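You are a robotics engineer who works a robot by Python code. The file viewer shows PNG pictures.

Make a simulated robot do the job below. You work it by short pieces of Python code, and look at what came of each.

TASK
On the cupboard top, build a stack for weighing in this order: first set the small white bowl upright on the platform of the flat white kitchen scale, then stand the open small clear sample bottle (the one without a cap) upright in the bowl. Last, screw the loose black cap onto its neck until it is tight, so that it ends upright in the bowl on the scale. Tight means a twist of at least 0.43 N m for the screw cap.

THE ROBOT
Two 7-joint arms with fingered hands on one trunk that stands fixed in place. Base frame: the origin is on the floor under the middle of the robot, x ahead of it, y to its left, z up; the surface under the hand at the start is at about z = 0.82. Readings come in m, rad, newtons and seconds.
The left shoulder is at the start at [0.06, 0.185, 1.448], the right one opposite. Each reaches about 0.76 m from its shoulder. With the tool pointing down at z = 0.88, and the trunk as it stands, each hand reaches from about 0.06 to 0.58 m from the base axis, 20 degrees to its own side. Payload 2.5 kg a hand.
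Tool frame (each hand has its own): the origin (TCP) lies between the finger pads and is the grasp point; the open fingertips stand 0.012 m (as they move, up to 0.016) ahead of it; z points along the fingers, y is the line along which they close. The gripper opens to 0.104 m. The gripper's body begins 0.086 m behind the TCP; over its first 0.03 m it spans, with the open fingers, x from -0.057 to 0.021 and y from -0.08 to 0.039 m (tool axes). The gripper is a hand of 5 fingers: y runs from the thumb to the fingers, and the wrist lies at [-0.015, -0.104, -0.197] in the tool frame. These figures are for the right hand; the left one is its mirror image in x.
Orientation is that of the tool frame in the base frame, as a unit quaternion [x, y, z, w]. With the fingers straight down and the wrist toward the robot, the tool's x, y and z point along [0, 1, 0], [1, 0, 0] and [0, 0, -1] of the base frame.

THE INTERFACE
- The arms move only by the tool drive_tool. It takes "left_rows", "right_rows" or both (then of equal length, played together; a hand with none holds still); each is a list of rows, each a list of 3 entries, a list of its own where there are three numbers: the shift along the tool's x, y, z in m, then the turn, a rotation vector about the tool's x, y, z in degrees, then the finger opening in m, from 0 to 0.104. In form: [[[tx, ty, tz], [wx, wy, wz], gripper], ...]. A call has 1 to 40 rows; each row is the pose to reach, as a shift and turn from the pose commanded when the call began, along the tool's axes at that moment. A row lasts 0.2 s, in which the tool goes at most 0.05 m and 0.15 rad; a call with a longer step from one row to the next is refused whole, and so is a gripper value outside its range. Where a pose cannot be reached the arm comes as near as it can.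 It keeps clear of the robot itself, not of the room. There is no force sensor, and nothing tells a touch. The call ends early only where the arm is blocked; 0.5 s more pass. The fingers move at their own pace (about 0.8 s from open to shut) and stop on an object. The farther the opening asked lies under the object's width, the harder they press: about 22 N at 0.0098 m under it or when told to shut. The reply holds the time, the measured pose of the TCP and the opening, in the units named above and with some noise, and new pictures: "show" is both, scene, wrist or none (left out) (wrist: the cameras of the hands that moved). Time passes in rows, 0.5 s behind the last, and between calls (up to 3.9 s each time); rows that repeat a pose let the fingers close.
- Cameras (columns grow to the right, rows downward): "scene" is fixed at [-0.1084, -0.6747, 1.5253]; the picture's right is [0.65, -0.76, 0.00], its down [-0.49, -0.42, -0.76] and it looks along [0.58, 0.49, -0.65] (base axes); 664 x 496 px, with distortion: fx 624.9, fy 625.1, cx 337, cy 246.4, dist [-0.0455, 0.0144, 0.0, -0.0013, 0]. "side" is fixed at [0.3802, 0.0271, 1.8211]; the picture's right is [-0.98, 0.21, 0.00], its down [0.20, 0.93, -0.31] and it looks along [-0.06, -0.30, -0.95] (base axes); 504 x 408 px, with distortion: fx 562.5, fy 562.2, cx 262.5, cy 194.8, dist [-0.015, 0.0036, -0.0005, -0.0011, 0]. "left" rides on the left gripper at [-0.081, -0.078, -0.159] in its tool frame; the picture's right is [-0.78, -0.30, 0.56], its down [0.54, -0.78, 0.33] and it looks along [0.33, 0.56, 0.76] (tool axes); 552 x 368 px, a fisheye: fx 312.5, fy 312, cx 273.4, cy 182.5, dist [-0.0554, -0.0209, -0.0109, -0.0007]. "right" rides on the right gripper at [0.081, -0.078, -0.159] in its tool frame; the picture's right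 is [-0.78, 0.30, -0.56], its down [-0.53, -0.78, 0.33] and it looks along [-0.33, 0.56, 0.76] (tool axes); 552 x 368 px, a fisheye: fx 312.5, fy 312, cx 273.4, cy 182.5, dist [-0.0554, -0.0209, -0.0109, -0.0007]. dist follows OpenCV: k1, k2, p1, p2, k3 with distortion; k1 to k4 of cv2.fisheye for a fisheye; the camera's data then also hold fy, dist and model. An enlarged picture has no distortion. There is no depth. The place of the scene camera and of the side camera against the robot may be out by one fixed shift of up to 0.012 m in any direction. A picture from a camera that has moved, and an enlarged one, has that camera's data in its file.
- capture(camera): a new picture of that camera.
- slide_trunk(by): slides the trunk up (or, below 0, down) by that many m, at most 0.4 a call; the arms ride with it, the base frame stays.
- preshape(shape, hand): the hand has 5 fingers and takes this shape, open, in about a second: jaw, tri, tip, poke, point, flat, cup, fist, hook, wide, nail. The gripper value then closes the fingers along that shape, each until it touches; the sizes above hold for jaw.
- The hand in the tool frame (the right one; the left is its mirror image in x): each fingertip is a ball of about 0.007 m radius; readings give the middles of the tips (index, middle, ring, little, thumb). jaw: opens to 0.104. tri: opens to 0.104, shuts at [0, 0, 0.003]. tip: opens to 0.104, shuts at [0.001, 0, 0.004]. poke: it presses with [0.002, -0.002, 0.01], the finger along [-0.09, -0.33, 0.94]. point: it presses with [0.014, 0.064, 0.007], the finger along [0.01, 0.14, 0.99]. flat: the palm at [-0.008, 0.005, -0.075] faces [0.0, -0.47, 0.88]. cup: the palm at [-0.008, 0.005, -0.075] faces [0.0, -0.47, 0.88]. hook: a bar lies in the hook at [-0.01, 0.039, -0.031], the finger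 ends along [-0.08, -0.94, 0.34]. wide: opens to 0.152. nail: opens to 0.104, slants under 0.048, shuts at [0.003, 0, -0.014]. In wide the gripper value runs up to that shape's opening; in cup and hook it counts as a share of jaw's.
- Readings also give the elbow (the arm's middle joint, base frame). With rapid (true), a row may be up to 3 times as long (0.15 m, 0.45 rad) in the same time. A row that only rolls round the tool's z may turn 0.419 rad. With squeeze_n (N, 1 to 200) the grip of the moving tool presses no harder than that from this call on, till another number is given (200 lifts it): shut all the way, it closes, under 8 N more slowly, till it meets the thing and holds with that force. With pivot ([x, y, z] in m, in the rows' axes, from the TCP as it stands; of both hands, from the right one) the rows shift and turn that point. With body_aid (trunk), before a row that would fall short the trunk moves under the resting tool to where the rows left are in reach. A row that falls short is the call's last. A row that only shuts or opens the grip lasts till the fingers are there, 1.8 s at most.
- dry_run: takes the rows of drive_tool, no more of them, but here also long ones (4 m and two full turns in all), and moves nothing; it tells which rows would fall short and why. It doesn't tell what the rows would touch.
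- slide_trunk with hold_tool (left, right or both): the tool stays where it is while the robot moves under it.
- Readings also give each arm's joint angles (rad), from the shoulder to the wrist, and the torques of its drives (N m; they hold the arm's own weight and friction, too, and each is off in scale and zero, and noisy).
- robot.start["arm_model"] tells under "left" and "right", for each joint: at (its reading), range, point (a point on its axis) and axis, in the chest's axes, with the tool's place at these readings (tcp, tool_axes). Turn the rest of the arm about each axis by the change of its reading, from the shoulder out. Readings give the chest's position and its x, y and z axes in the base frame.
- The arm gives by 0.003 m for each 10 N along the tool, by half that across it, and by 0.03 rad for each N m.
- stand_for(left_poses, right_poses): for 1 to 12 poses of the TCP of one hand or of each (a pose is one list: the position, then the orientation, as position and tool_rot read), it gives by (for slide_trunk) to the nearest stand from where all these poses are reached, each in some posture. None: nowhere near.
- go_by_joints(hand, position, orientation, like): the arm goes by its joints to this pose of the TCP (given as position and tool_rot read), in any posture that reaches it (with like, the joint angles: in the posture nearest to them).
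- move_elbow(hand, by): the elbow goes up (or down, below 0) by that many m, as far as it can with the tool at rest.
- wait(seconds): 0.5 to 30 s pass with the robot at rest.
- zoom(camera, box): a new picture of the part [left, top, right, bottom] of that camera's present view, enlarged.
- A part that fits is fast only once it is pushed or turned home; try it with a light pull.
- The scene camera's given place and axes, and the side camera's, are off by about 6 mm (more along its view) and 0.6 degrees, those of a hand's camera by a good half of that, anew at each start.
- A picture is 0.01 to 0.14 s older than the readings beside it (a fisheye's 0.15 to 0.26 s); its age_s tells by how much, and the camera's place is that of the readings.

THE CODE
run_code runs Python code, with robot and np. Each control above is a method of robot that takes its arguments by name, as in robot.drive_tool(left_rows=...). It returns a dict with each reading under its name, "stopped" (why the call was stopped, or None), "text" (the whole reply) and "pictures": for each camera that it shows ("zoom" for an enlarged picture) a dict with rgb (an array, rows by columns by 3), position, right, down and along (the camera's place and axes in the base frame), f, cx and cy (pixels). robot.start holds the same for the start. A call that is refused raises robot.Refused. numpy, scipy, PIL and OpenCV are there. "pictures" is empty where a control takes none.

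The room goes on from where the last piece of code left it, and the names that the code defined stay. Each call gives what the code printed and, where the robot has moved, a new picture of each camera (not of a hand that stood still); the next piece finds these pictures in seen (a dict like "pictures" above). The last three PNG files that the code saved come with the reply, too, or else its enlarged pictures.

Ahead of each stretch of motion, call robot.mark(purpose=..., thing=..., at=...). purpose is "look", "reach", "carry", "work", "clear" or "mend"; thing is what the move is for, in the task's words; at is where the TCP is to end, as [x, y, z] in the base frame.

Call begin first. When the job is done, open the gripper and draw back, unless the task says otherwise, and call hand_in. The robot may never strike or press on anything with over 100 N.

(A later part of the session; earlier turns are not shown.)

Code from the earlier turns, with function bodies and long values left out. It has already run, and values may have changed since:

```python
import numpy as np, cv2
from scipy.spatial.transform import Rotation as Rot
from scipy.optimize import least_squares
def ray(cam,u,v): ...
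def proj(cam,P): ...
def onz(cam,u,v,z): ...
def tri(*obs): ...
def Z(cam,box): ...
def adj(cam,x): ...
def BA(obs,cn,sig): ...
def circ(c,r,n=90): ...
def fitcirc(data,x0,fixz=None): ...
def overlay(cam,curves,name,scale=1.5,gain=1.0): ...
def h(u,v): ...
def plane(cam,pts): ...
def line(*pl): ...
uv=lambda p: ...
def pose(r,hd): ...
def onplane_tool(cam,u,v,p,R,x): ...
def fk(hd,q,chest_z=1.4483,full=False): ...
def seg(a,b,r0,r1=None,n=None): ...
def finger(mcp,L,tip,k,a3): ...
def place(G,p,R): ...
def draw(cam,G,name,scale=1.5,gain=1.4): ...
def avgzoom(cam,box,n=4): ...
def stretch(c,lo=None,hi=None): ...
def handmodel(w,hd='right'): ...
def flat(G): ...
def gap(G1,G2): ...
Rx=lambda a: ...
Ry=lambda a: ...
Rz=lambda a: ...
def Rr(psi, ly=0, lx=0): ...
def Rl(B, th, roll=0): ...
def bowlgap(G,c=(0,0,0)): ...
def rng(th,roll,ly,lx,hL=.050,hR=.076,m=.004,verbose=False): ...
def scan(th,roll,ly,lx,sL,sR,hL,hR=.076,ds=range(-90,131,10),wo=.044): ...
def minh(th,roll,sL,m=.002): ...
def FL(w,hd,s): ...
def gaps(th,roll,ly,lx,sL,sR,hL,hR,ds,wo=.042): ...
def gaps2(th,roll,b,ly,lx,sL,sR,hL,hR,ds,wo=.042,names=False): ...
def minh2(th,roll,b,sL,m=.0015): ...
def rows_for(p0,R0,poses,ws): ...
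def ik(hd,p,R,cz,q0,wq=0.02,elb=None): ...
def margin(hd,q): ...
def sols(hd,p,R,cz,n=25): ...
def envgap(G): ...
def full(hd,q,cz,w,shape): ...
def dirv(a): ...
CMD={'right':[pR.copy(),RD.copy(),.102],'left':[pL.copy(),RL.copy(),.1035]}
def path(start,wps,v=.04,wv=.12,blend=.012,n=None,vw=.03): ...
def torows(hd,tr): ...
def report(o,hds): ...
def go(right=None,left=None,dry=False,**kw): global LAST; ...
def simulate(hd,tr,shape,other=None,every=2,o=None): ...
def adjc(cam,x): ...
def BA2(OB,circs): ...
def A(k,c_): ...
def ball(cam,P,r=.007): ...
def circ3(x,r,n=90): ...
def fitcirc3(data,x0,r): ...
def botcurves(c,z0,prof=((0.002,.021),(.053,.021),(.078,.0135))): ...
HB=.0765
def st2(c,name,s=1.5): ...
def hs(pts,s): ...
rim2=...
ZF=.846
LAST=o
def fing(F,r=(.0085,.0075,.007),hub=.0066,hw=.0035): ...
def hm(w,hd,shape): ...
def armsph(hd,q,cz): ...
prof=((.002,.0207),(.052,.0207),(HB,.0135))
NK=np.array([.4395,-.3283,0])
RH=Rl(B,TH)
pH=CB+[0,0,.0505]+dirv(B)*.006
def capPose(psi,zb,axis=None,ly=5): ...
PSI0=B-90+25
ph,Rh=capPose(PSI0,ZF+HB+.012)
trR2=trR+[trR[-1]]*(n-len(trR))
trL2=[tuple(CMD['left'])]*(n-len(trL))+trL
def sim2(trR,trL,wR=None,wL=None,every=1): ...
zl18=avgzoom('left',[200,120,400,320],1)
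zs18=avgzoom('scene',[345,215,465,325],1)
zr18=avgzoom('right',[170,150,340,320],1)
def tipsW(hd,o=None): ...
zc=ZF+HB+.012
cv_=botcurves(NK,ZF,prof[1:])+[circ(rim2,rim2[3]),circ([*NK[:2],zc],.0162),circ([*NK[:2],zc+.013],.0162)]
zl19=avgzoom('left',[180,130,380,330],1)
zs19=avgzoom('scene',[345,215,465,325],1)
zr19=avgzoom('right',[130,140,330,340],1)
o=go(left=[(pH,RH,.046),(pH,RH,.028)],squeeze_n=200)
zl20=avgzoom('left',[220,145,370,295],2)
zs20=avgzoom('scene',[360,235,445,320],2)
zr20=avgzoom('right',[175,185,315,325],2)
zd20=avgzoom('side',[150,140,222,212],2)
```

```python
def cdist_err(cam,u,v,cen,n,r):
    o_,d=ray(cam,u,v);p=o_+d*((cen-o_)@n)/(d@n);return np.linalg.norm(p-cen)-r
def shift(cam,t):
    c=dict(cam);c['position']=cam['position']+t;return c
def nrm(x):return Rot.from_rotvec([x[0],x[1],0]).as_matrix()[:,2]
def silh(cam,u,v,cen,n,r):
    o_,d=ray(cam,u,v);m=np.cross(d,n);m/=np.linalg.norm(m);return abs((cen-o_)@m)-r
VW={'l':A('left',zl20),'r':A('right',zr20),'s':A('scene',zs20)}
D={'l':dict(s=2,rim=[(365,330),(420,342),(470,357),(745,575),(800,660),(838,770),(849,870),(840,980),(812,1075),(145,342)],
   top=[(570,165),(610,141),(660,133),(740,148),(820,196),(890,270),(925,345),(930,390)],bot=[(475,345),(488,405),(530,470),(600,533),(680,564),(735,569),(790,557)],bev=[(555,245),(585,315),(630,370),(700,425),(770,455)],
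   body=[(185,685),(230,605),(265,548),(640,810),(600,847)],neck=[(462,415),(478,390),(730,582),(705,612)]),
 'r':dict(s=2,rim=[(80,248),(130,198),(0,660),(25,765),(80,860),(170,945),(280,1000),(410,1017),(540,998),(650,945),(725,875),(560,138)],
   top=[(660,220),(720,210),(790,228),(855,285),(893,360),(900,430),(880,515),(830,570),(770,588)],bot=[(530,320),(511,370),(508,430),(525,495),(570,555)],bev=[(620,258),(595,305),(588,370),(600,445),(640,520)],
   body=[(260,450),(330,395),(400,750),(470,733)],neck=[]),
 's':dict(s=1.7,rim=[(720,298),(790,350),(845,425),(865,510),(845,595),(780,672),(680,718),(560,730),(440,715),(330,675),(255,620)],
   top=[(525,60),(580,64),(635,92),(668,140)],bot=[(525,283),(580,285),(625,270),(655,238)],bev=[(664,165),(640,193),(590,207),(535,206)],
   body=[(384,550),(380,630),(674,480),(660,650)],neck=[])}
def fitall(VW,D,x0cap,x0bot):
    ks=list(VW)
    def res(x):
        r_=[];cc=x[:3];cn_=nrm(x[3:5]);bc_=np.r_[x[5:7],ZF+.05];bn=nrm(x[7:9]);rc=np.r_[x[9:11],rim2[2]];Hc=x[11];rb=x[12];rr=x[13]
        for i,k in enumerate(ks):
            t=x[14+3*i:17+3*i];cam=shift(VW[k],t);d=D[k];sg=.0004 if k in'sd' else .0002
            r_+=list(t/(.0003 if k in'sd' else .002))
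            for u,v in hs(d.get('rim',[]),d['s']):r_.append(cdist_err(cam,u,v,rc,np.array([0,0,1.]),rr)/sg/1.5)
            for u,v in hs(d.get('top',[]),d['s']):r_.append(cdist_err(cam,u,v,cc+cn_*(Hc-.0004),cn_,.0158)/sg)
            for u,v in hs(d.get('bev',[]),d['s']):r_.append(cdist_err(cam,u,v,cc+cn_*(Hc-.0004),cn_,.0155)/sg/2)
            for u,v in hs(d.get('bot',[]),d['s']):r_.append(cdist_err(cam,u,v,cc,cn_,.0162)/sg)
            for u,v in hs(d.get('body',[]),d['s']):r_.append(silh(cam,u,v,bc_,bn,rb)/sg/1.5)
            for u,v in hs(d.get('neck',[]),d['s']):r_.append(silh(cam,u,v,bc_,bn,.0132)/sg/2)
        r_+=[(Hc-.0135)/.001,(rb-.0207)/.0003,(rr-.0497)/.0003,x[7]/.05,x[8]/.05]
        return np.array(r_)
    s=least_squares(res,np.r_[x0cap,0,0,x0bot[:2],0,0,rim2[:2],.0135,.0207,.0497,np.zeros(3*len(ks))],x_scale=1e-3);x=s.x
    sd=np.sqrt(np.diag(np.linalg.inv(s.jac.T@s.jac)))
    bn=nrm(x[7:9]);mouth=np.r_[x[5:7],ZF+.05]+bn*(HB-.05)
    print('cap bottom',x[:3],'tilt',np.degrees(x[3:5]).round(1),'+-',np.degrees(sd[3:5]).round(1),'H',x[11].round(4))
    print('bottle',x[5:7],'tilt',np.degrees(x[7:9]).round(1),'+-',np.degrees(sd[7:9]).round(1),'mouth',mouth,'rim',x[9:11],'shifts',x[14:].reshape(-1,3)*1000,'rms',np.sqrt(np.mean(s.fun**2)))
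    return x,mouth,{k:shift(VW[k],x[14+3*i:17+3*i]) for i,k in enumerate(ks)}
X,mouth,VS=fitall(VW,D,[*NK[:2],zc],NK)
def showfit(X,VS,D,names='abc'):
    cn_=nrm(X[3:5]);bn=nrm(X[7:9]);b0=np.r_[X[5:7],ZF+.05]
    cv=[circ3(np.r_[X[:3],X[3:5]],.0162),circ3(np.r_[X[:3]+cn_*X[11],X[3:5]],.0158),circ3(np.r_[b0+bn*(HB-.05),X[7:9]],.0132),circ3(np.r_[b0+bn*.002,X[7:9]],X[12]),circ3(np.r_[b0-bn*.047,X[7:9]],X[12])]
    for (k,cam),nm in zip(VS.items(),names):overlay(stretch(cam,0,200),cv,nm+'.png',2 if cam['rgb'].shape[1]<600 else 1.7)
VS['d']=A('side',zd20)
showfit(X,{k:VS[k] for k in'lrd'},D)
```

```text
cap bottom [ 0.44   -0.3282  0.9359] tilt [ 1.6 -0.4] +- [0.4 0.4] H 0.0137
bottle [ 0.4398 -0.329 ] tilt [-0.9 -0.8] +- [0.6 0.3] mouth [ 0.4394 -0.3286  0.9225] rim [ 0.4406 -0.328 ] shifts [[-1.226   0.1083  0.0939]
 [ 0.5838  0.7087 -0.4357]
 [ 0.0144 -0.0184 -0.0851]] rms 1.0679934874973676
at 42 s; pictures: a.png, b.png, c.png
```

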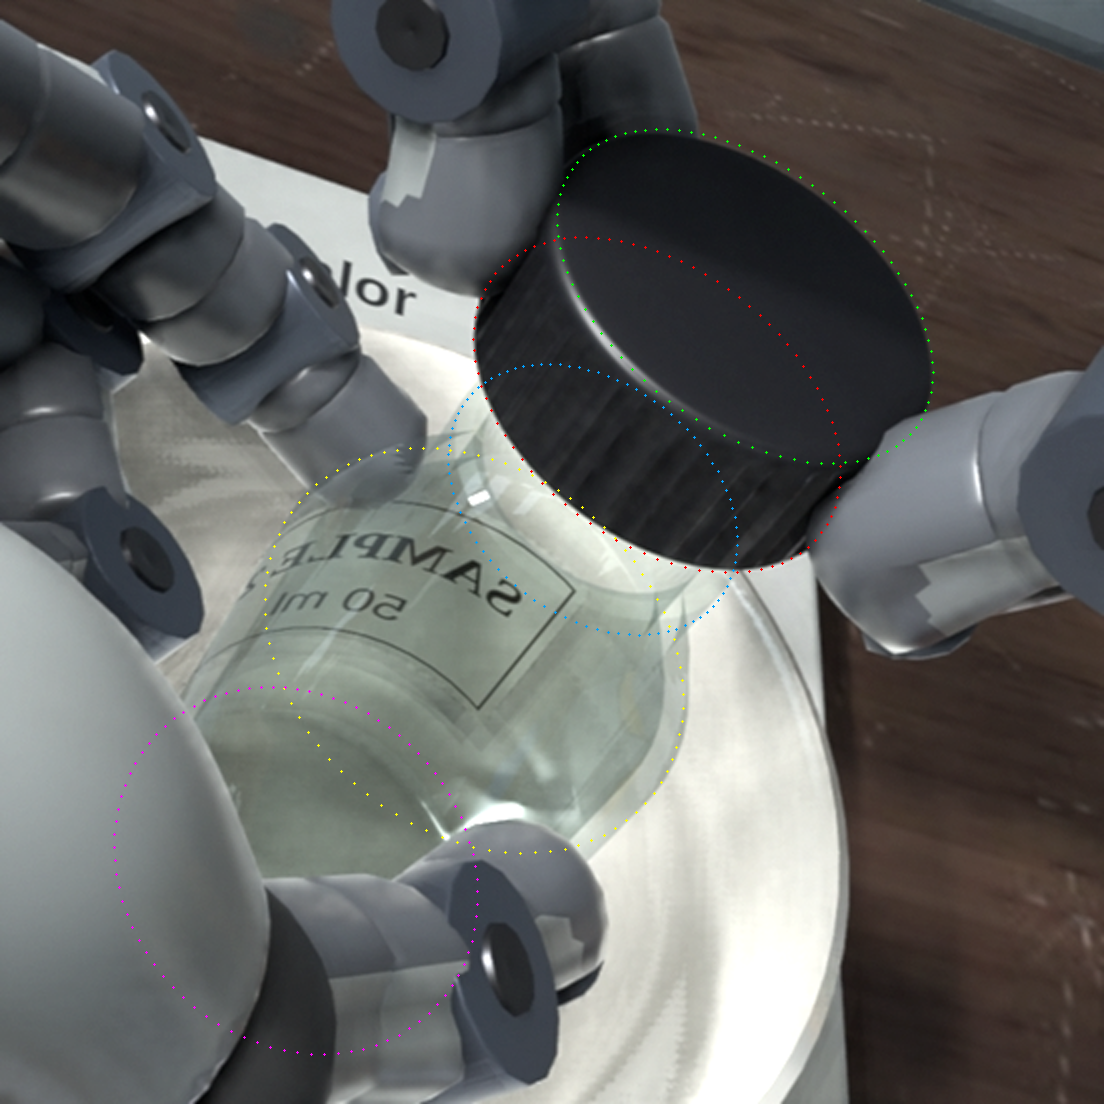

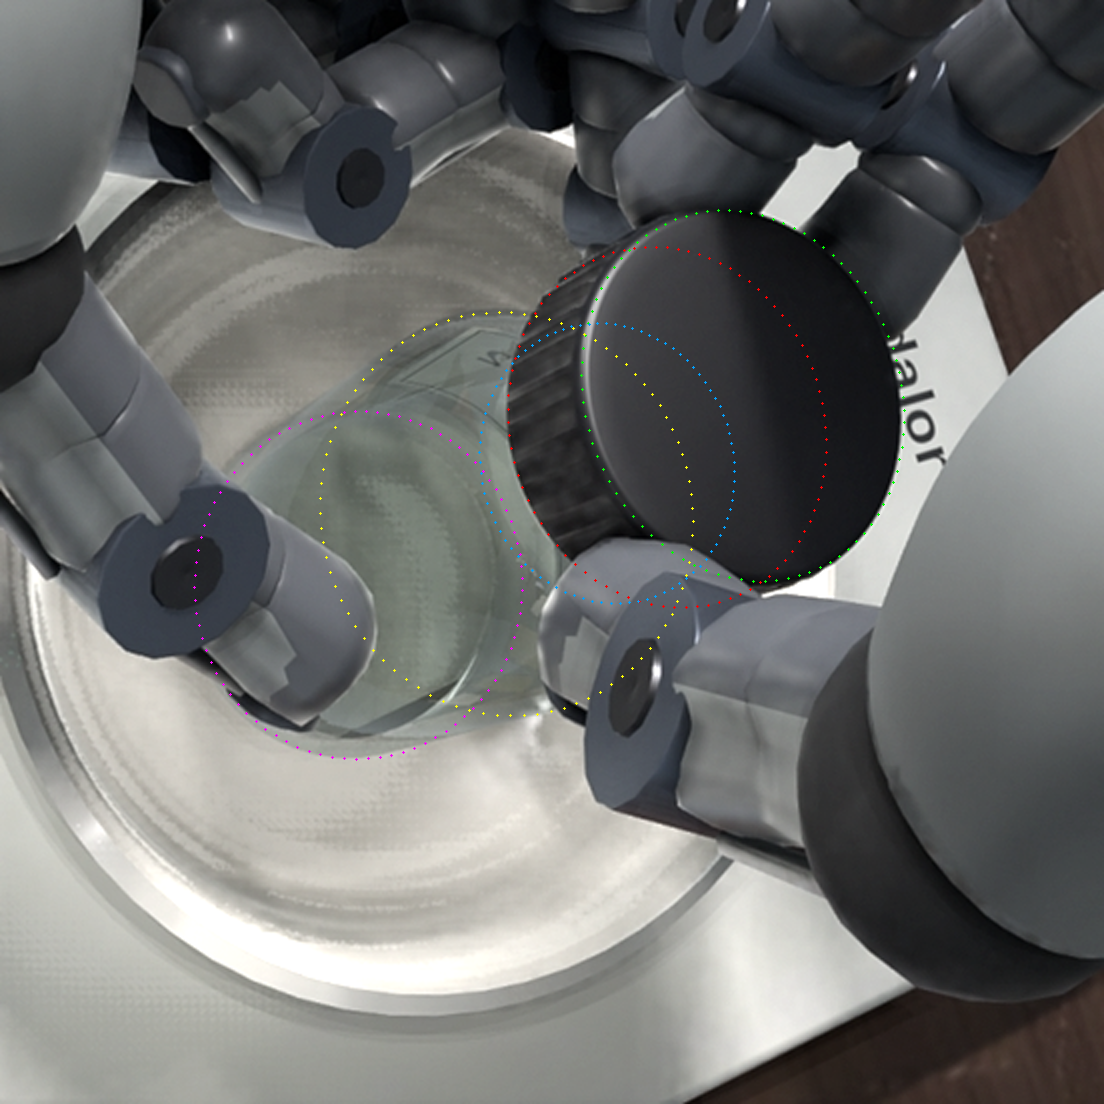

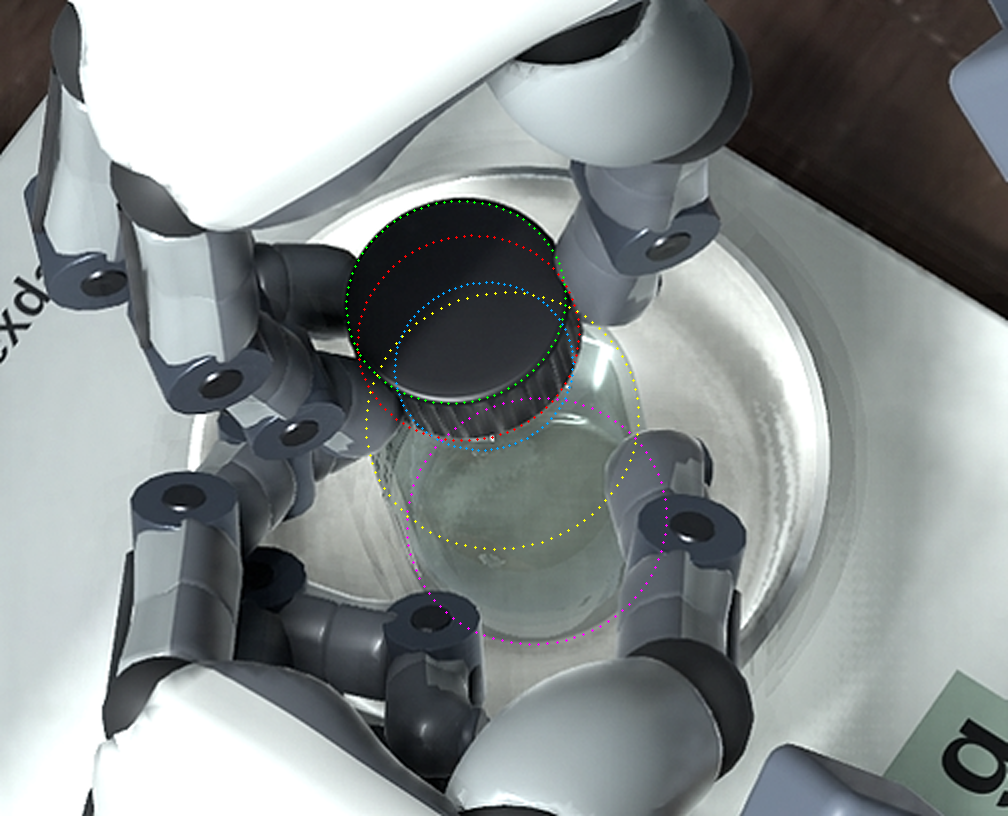

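```python
AX=NK+[-.0005,-.0003,0]      # commanded axis that puts the cap on the real neck
zb=zc-.0175
p1,R1=capPose(PSI0,zb,AX)
robot.mark(purpose='carry',thing='black cap',at=[float(v) for v in p1])
o=go(right=path(CMD['right'],[(p1,R1,0)],n=6))
print(o['right_fingertips'],o['left_fingertips'],o['left_joint torques'])
def views(tag=None,n=1,show='lsr',curves=None):
    Vw={'l':A('left',avgzoom('left',[220,145,370,295],n)),'s':A('scene',avgzoom('scene',[360,235,445,320],n)),'r':A('right',avgzoom('right',[90,170,320,368],n)),'d':A('side',avgzoom('side',[150,140,250,240],n))}
    for k,nm in zip(show,'abc'):overlay(stretch(Vw[k],0,210),curves or [],nm+'.png',1.6 if Vw[k]['rgb'].shape[1]<600 else 1.4)
    return Vw
def capcurves(z):return [circ([.4394,-.3286,z],.0162,60),circ([.4394,-.3286,z+.0135],.0158,60)]
V21=views(curves=capcurves(.9359-.0175))
```

```text
right p [ 0.4404 -0.3272  0.933 ] err mm [1.4 1.7 3. ] rot err deg [ 0.04 -0.35  0.36] w 0.0265
   q [ 0.834  1.492 -1.028  1.915  1.258 -0.775  0.466] tau [ 4.31  3.86  3.35  0.23 -0.33  0.14 -0.06] elbow [0.0992, -0.4504, 1.1704]
t 43.9 stopped None chest [-0.001, 0.0008, 1.1878]
["right joints allow a turn about the tool's z of: [2.793, -2.793]"]
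[[0.0095, 0.018, 0.0044], [-0.01, 0.018, 0.0019], [-0.0248, -0.0042, -0.0647], [-0.0375, -0.0062, -0.0704], [-0.0004, -0.0221, 0.003]] [[-0.0002, 0.026, 0.0032], [0.0087, -0.0027, -0.0576], [0.0248, -0.0049, -0.0662], [0.037, -0.0049, -0.0711], [-0.0004, -0.0264, 0.0028]] [9.63, -3.89, 2.23, 2.9, 0.08, -0.94, -0.02]
at 44 s; pictures: scene, right, side, a.png, b.png, c.png
```

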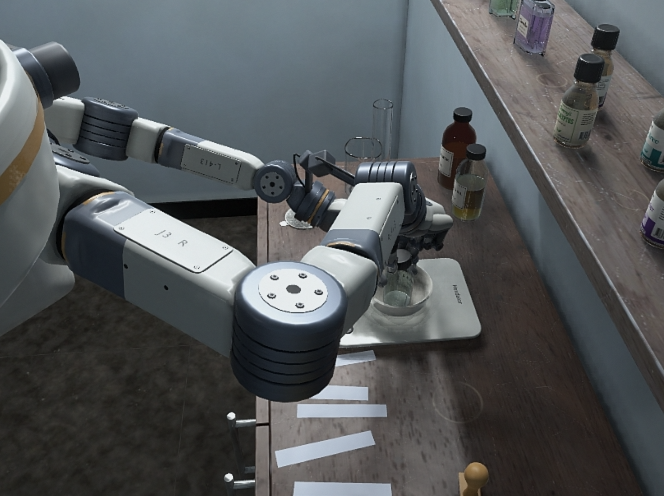

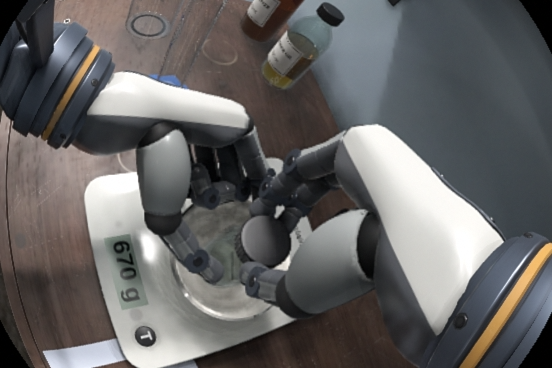

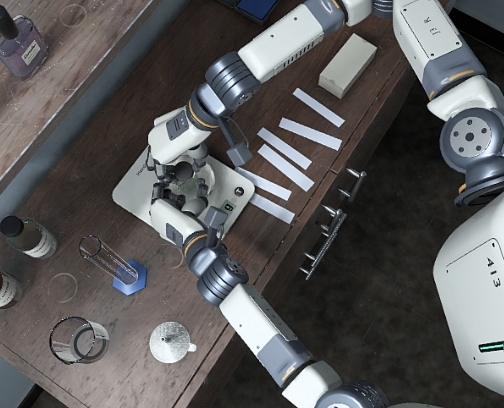

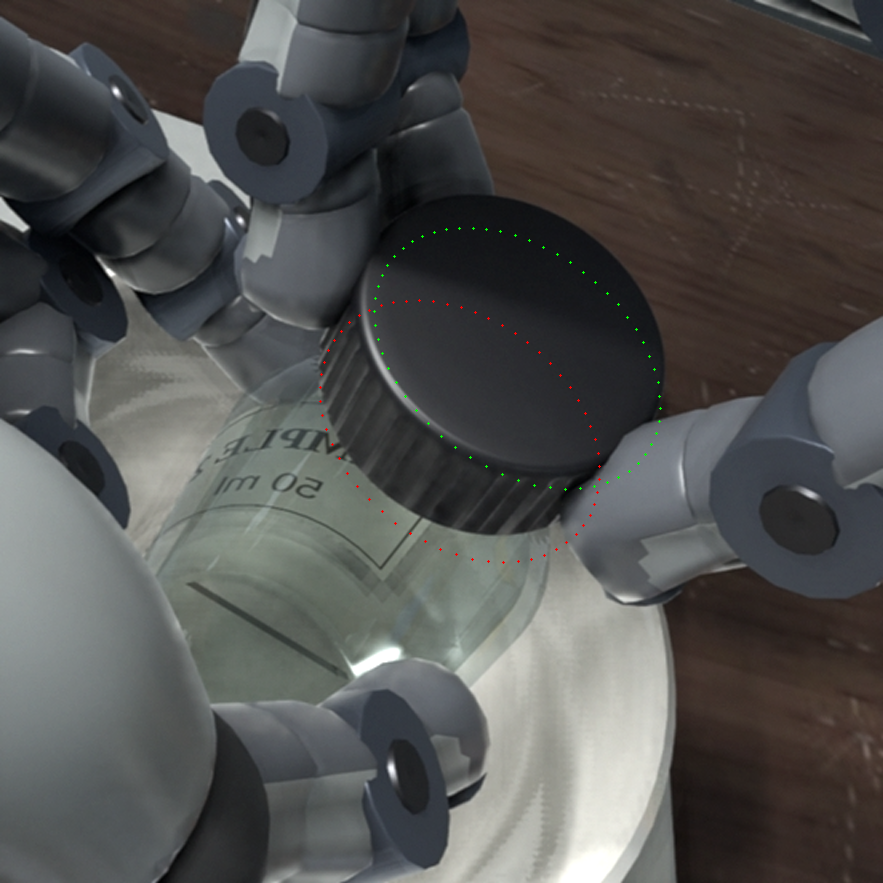

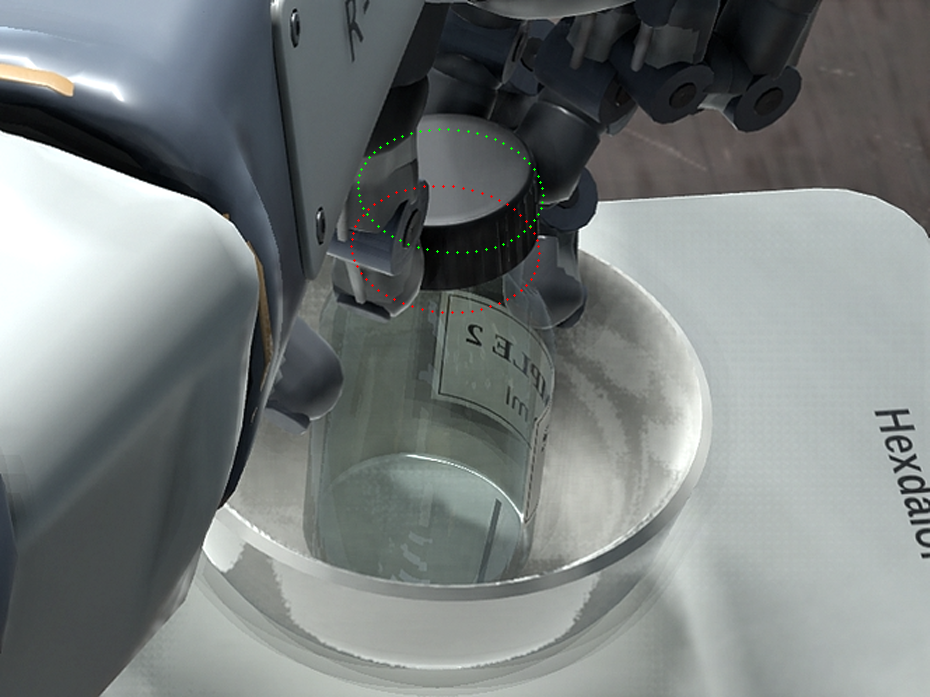

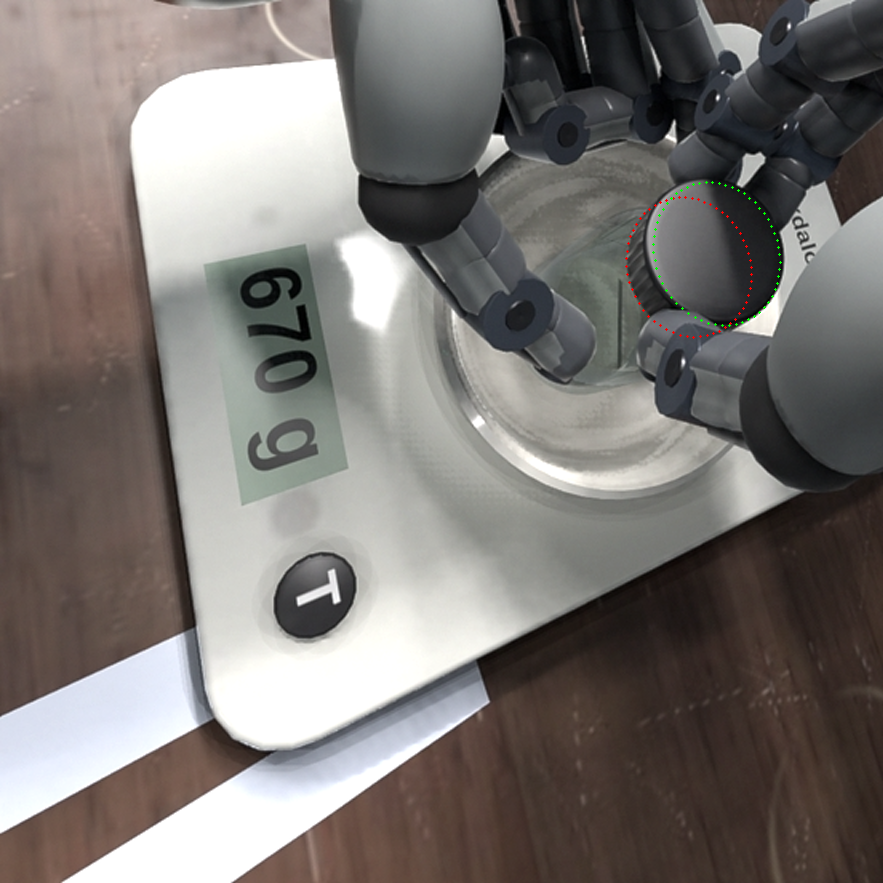

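```python
zl22=avgzoom('left',[220,145,370,295],3);zs22=avgzoom('scene',[360,235,445,320],3);zr22=avgzoom('right',[175,185,315,325],3);zd22=avgzoom('side',[158,145,212,199],3)
overlay(stretch(zl22,0,200),[],'a.png',2);overlay(stretch(zr22,0,200),[],'b.png',2);overlay(stretch(zs22,0,170),[],'c.png',1.7)
```

```text
at 44 s; pictures: a.png, b.png, c.png
```

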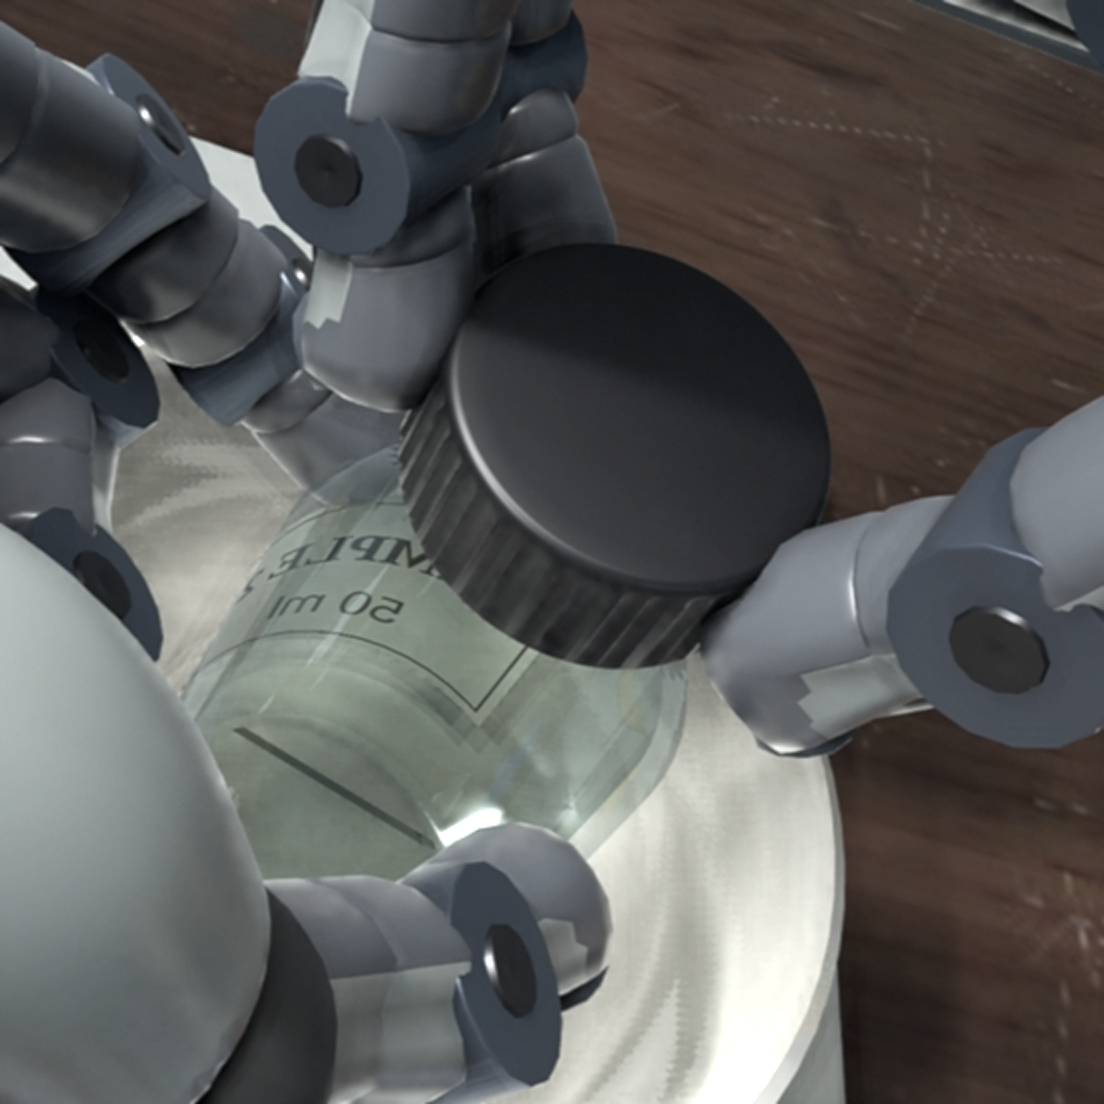

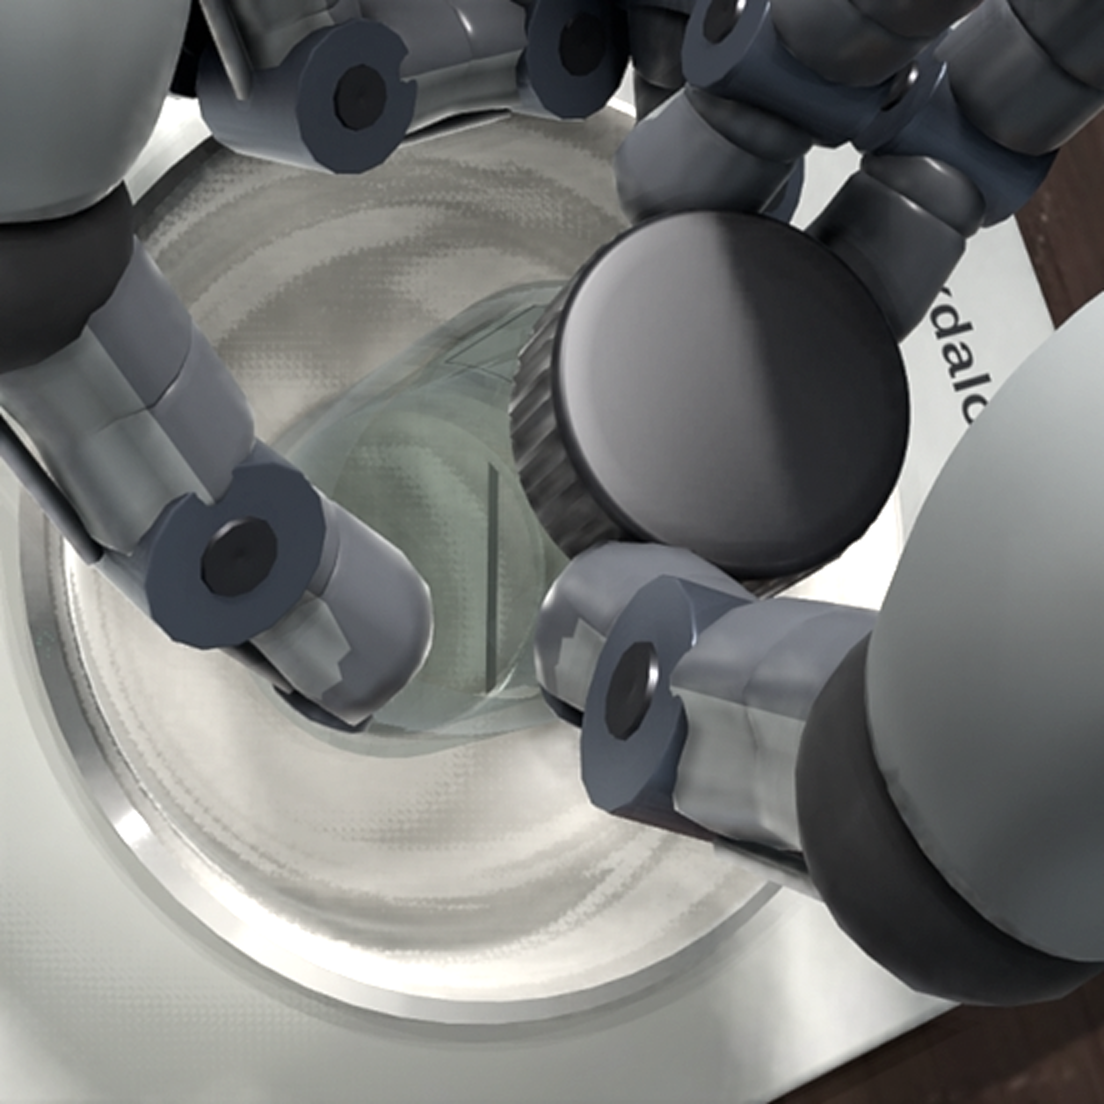

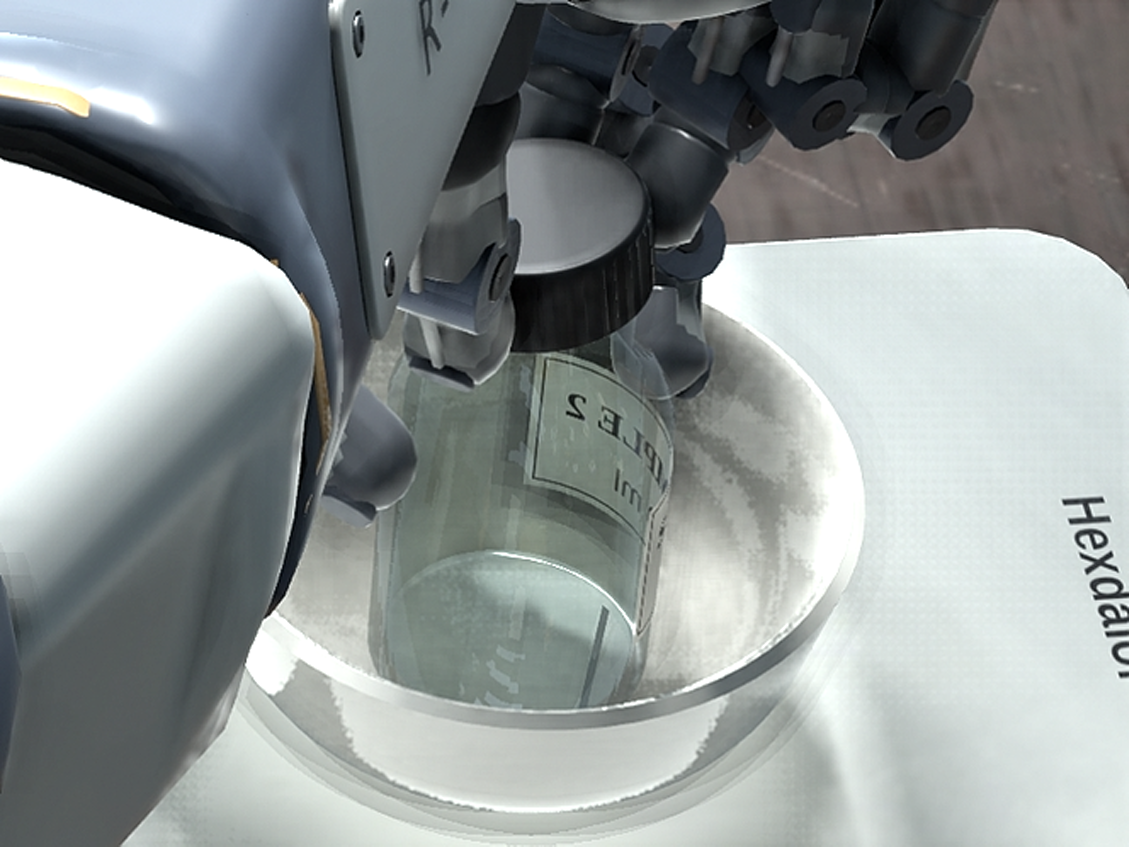

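```python
VW={'l':A('left',zl22),'r':A('right',zr22),'s':A('scene',zs22)}
D={'l':dict(s=2,rim=[(828,760),(843,840),(845,920),(830,1010),(795,1100),(140,345)],
   top=[(490,282),(540,252),(600,243),(670,257),(740,295),(800,360),(828,435),(825,510)],bot=[(400,470),(418,535),(460,595),(520,642),(600,667),(670,660)],bev=[(452,385),(470,455),(520,520),(590,568),(670,587),(730,580)],
   body=[(188,680),(230,605),(265,548),(635,810),(598,848)],neck=[]),
 'r':dict(s=2,rim=[(130,210),(200,145),(20,520),(25,650),(60,770),(130,875),(220,955),(340,1008),(470,1024),(600,1003),(700,955),(775,890),(625,105)],
   top=[(650,222),(720,210),(800,230),(865,285),(902,360),(908,440),(885,510),(845,552)],bot=[(520,360),(510,420),(520,480),(545,530),(570,558)],bev=[(590,280),(562,340),(558,410),(580,480),(630,535)],
   body=[(285,432),(370,372),(440,752),(510,733)],neck=[]),
 's':dict(s=1.7,rim=[(720,298),(790,350),(845,425),(865,510),(845,595),(780,672),(680,718),(560,730),(440,715),(330,675),(262,625)],
   top=[(512,143),(555,138),(605,151),(642,183)],bot=[(515,352),(565,350),(610,335),(645,303)],bev=[(646,215),(622,245),(575,267),(520,275)],
   body=[(372,560),(368,630),(668,510),(648,650)],neck=[])}
X,mouth,VS=fitall(VW,D,[*NK[:2],.921],NK)
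VS['d']=A('side',zd22)
showfit(X,{k:VS[k] for k in'lsd'},D)
```

```text
cap bottom [ 0.4398 -0.3289  0.9227] tilt [-8.6 -2.4] +- [0.5 0.6] H 0.0133
bottle [ 0.4396 -0.3291] tilt [0.7 1.3] +- [0.7 0.6] mouth [ 0.4402 -0.3294  0.9225] rim [ 0.4404 -0.3282] shifts [[-1.1652 -0.4925 -0.245 ]
 [ 1.5558 -0.4647 -0.1804]
 [-0.0088  0.0215 -0.0569]] rms 1.0406643114346144
at 44 s; pictures: a.png, b.png, c.png
```

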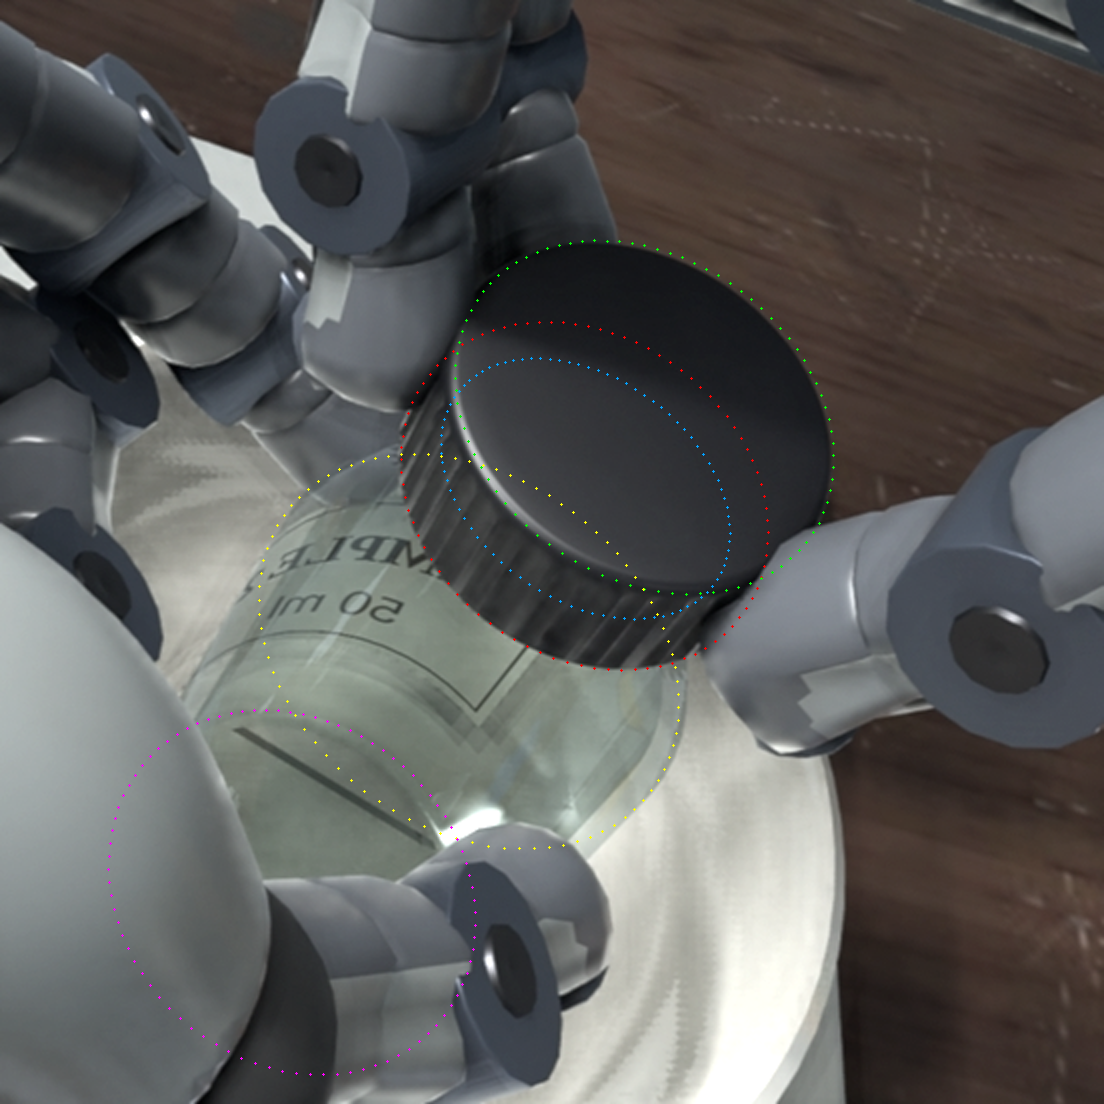

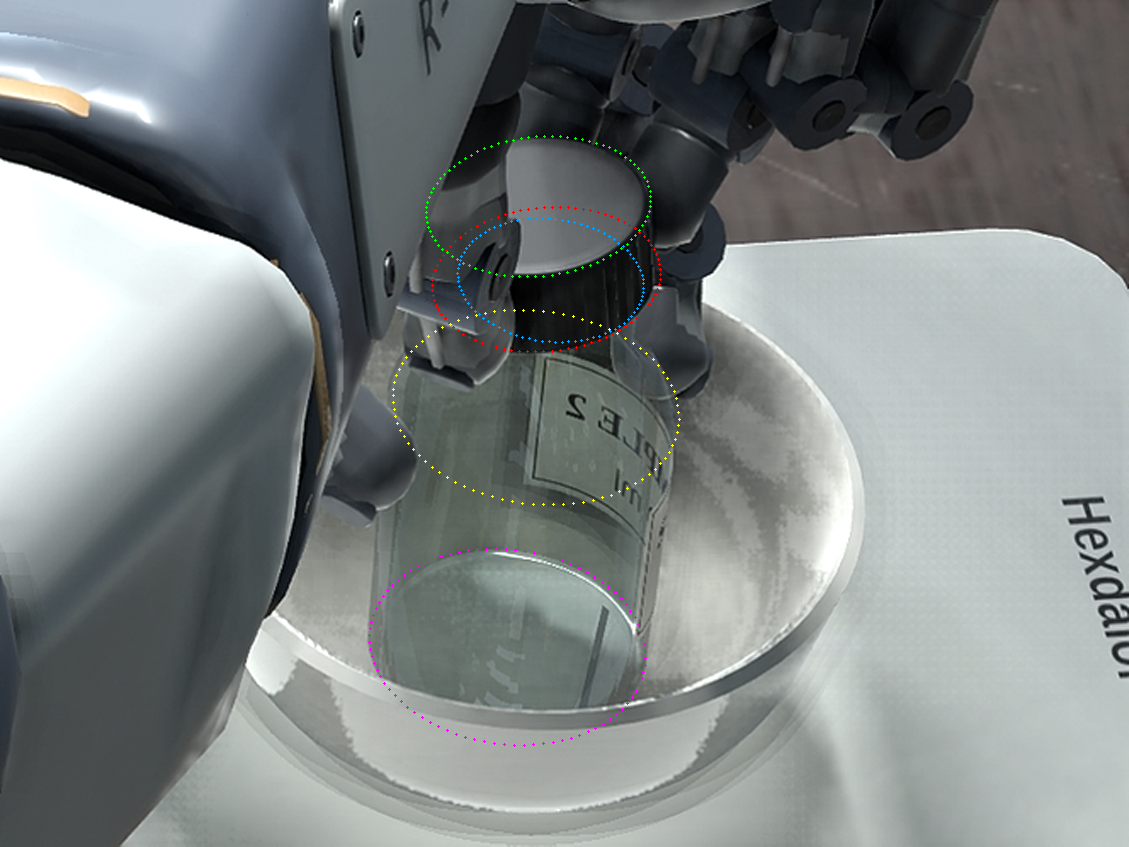

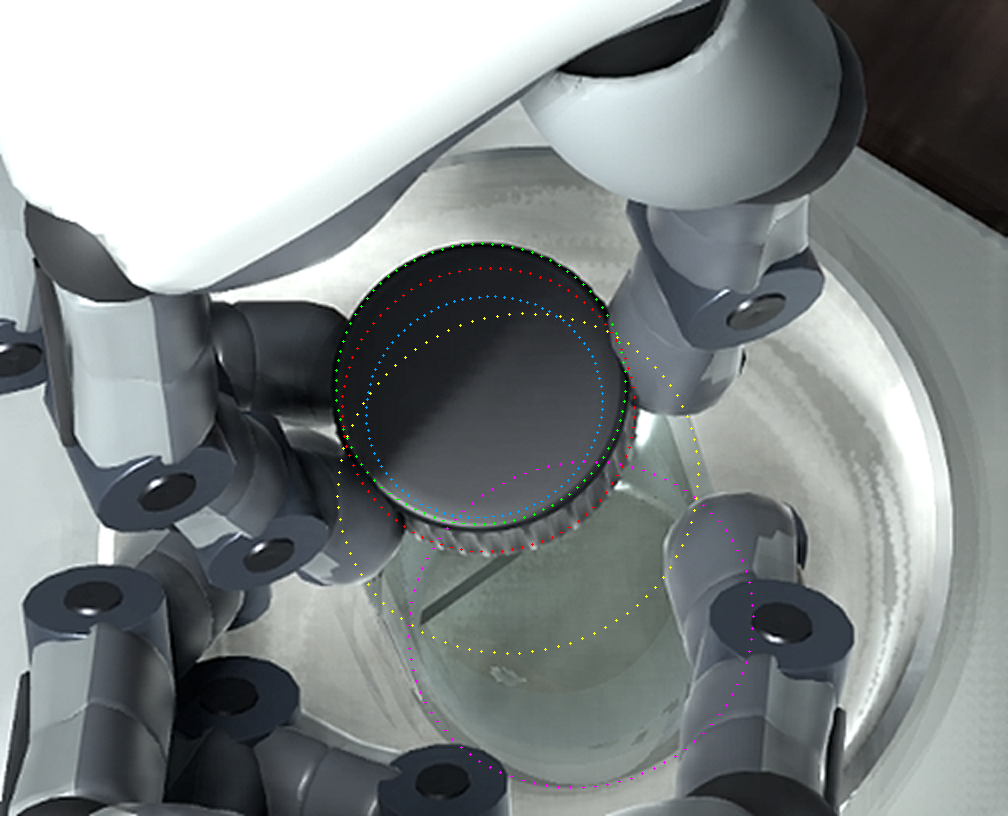

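```python
p0,R0,_=CMD['right']
hi=np.array([.27,-.96,0]);cb=np.array([X[0],X[1],X[2]])-(pose(LAST,'right')[0]-p0)*[0,0,1]
Q=Rot.from_rotvec(-np.r_[X[3:5],0]*.5).as_matrix()
p1=cb+Q@(p0-cb)+hi*.0022+[0,0,.001];R1=Q@R0
robot.mark(purpose='mend',thing='black cap (edge caught on the mouth)',at=[float(v) for v in p1])
o=go(right=path(CMD['right'],[(p1,R1,0)],n=4))
print(o['right_fingertips'],o['left_fingertips'],o['left_joint torques'])
V23=views(curves=capcurves(.9205))
```

```text
right p [ 0.4412 -0.3311  0.9305] err mm [ 1.4  0.7 -0.5] rot err deg [-0.   -0.02 -0.06] w 0.025
   q [ 0.831  1.494 -1.025  1.847  1.412 -0.756  0.361] tau [ 5.79  4.45  5.16  0.36 -0.17  0.74 -0.1 ] elbow [0.0992, -0.4504, 1.1704]
t 45.2 stopped None chest [-0.0006, 0.0004, 1.1876]
["right joints allow a turn about the tool's z of: [3.142, -1.92]"]
[[0.0098, 0.0183, 0.0038], [-0.0092, 0.0196, 0.0047], [-0.0248, -0.0042, -0.0647], [-0.0375, -0.0062, -0.0704], [-0.0026, -0.0225, 0.0029]] [[-0.0002, 0.026, 0.0032], [0.0087, -0.0027, -0.0576], [0.0248, -0.0049, -0.0662], [0.037, -0.0049, -0.0711], [-0.0004, -0.0264, 0.0028]] [9.2, -3.22, 2.2, 2.58, 0.01, -0.83, -0.14]
at 45 s; pictures: scene, right, side, a.png, b.png, c.png
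```

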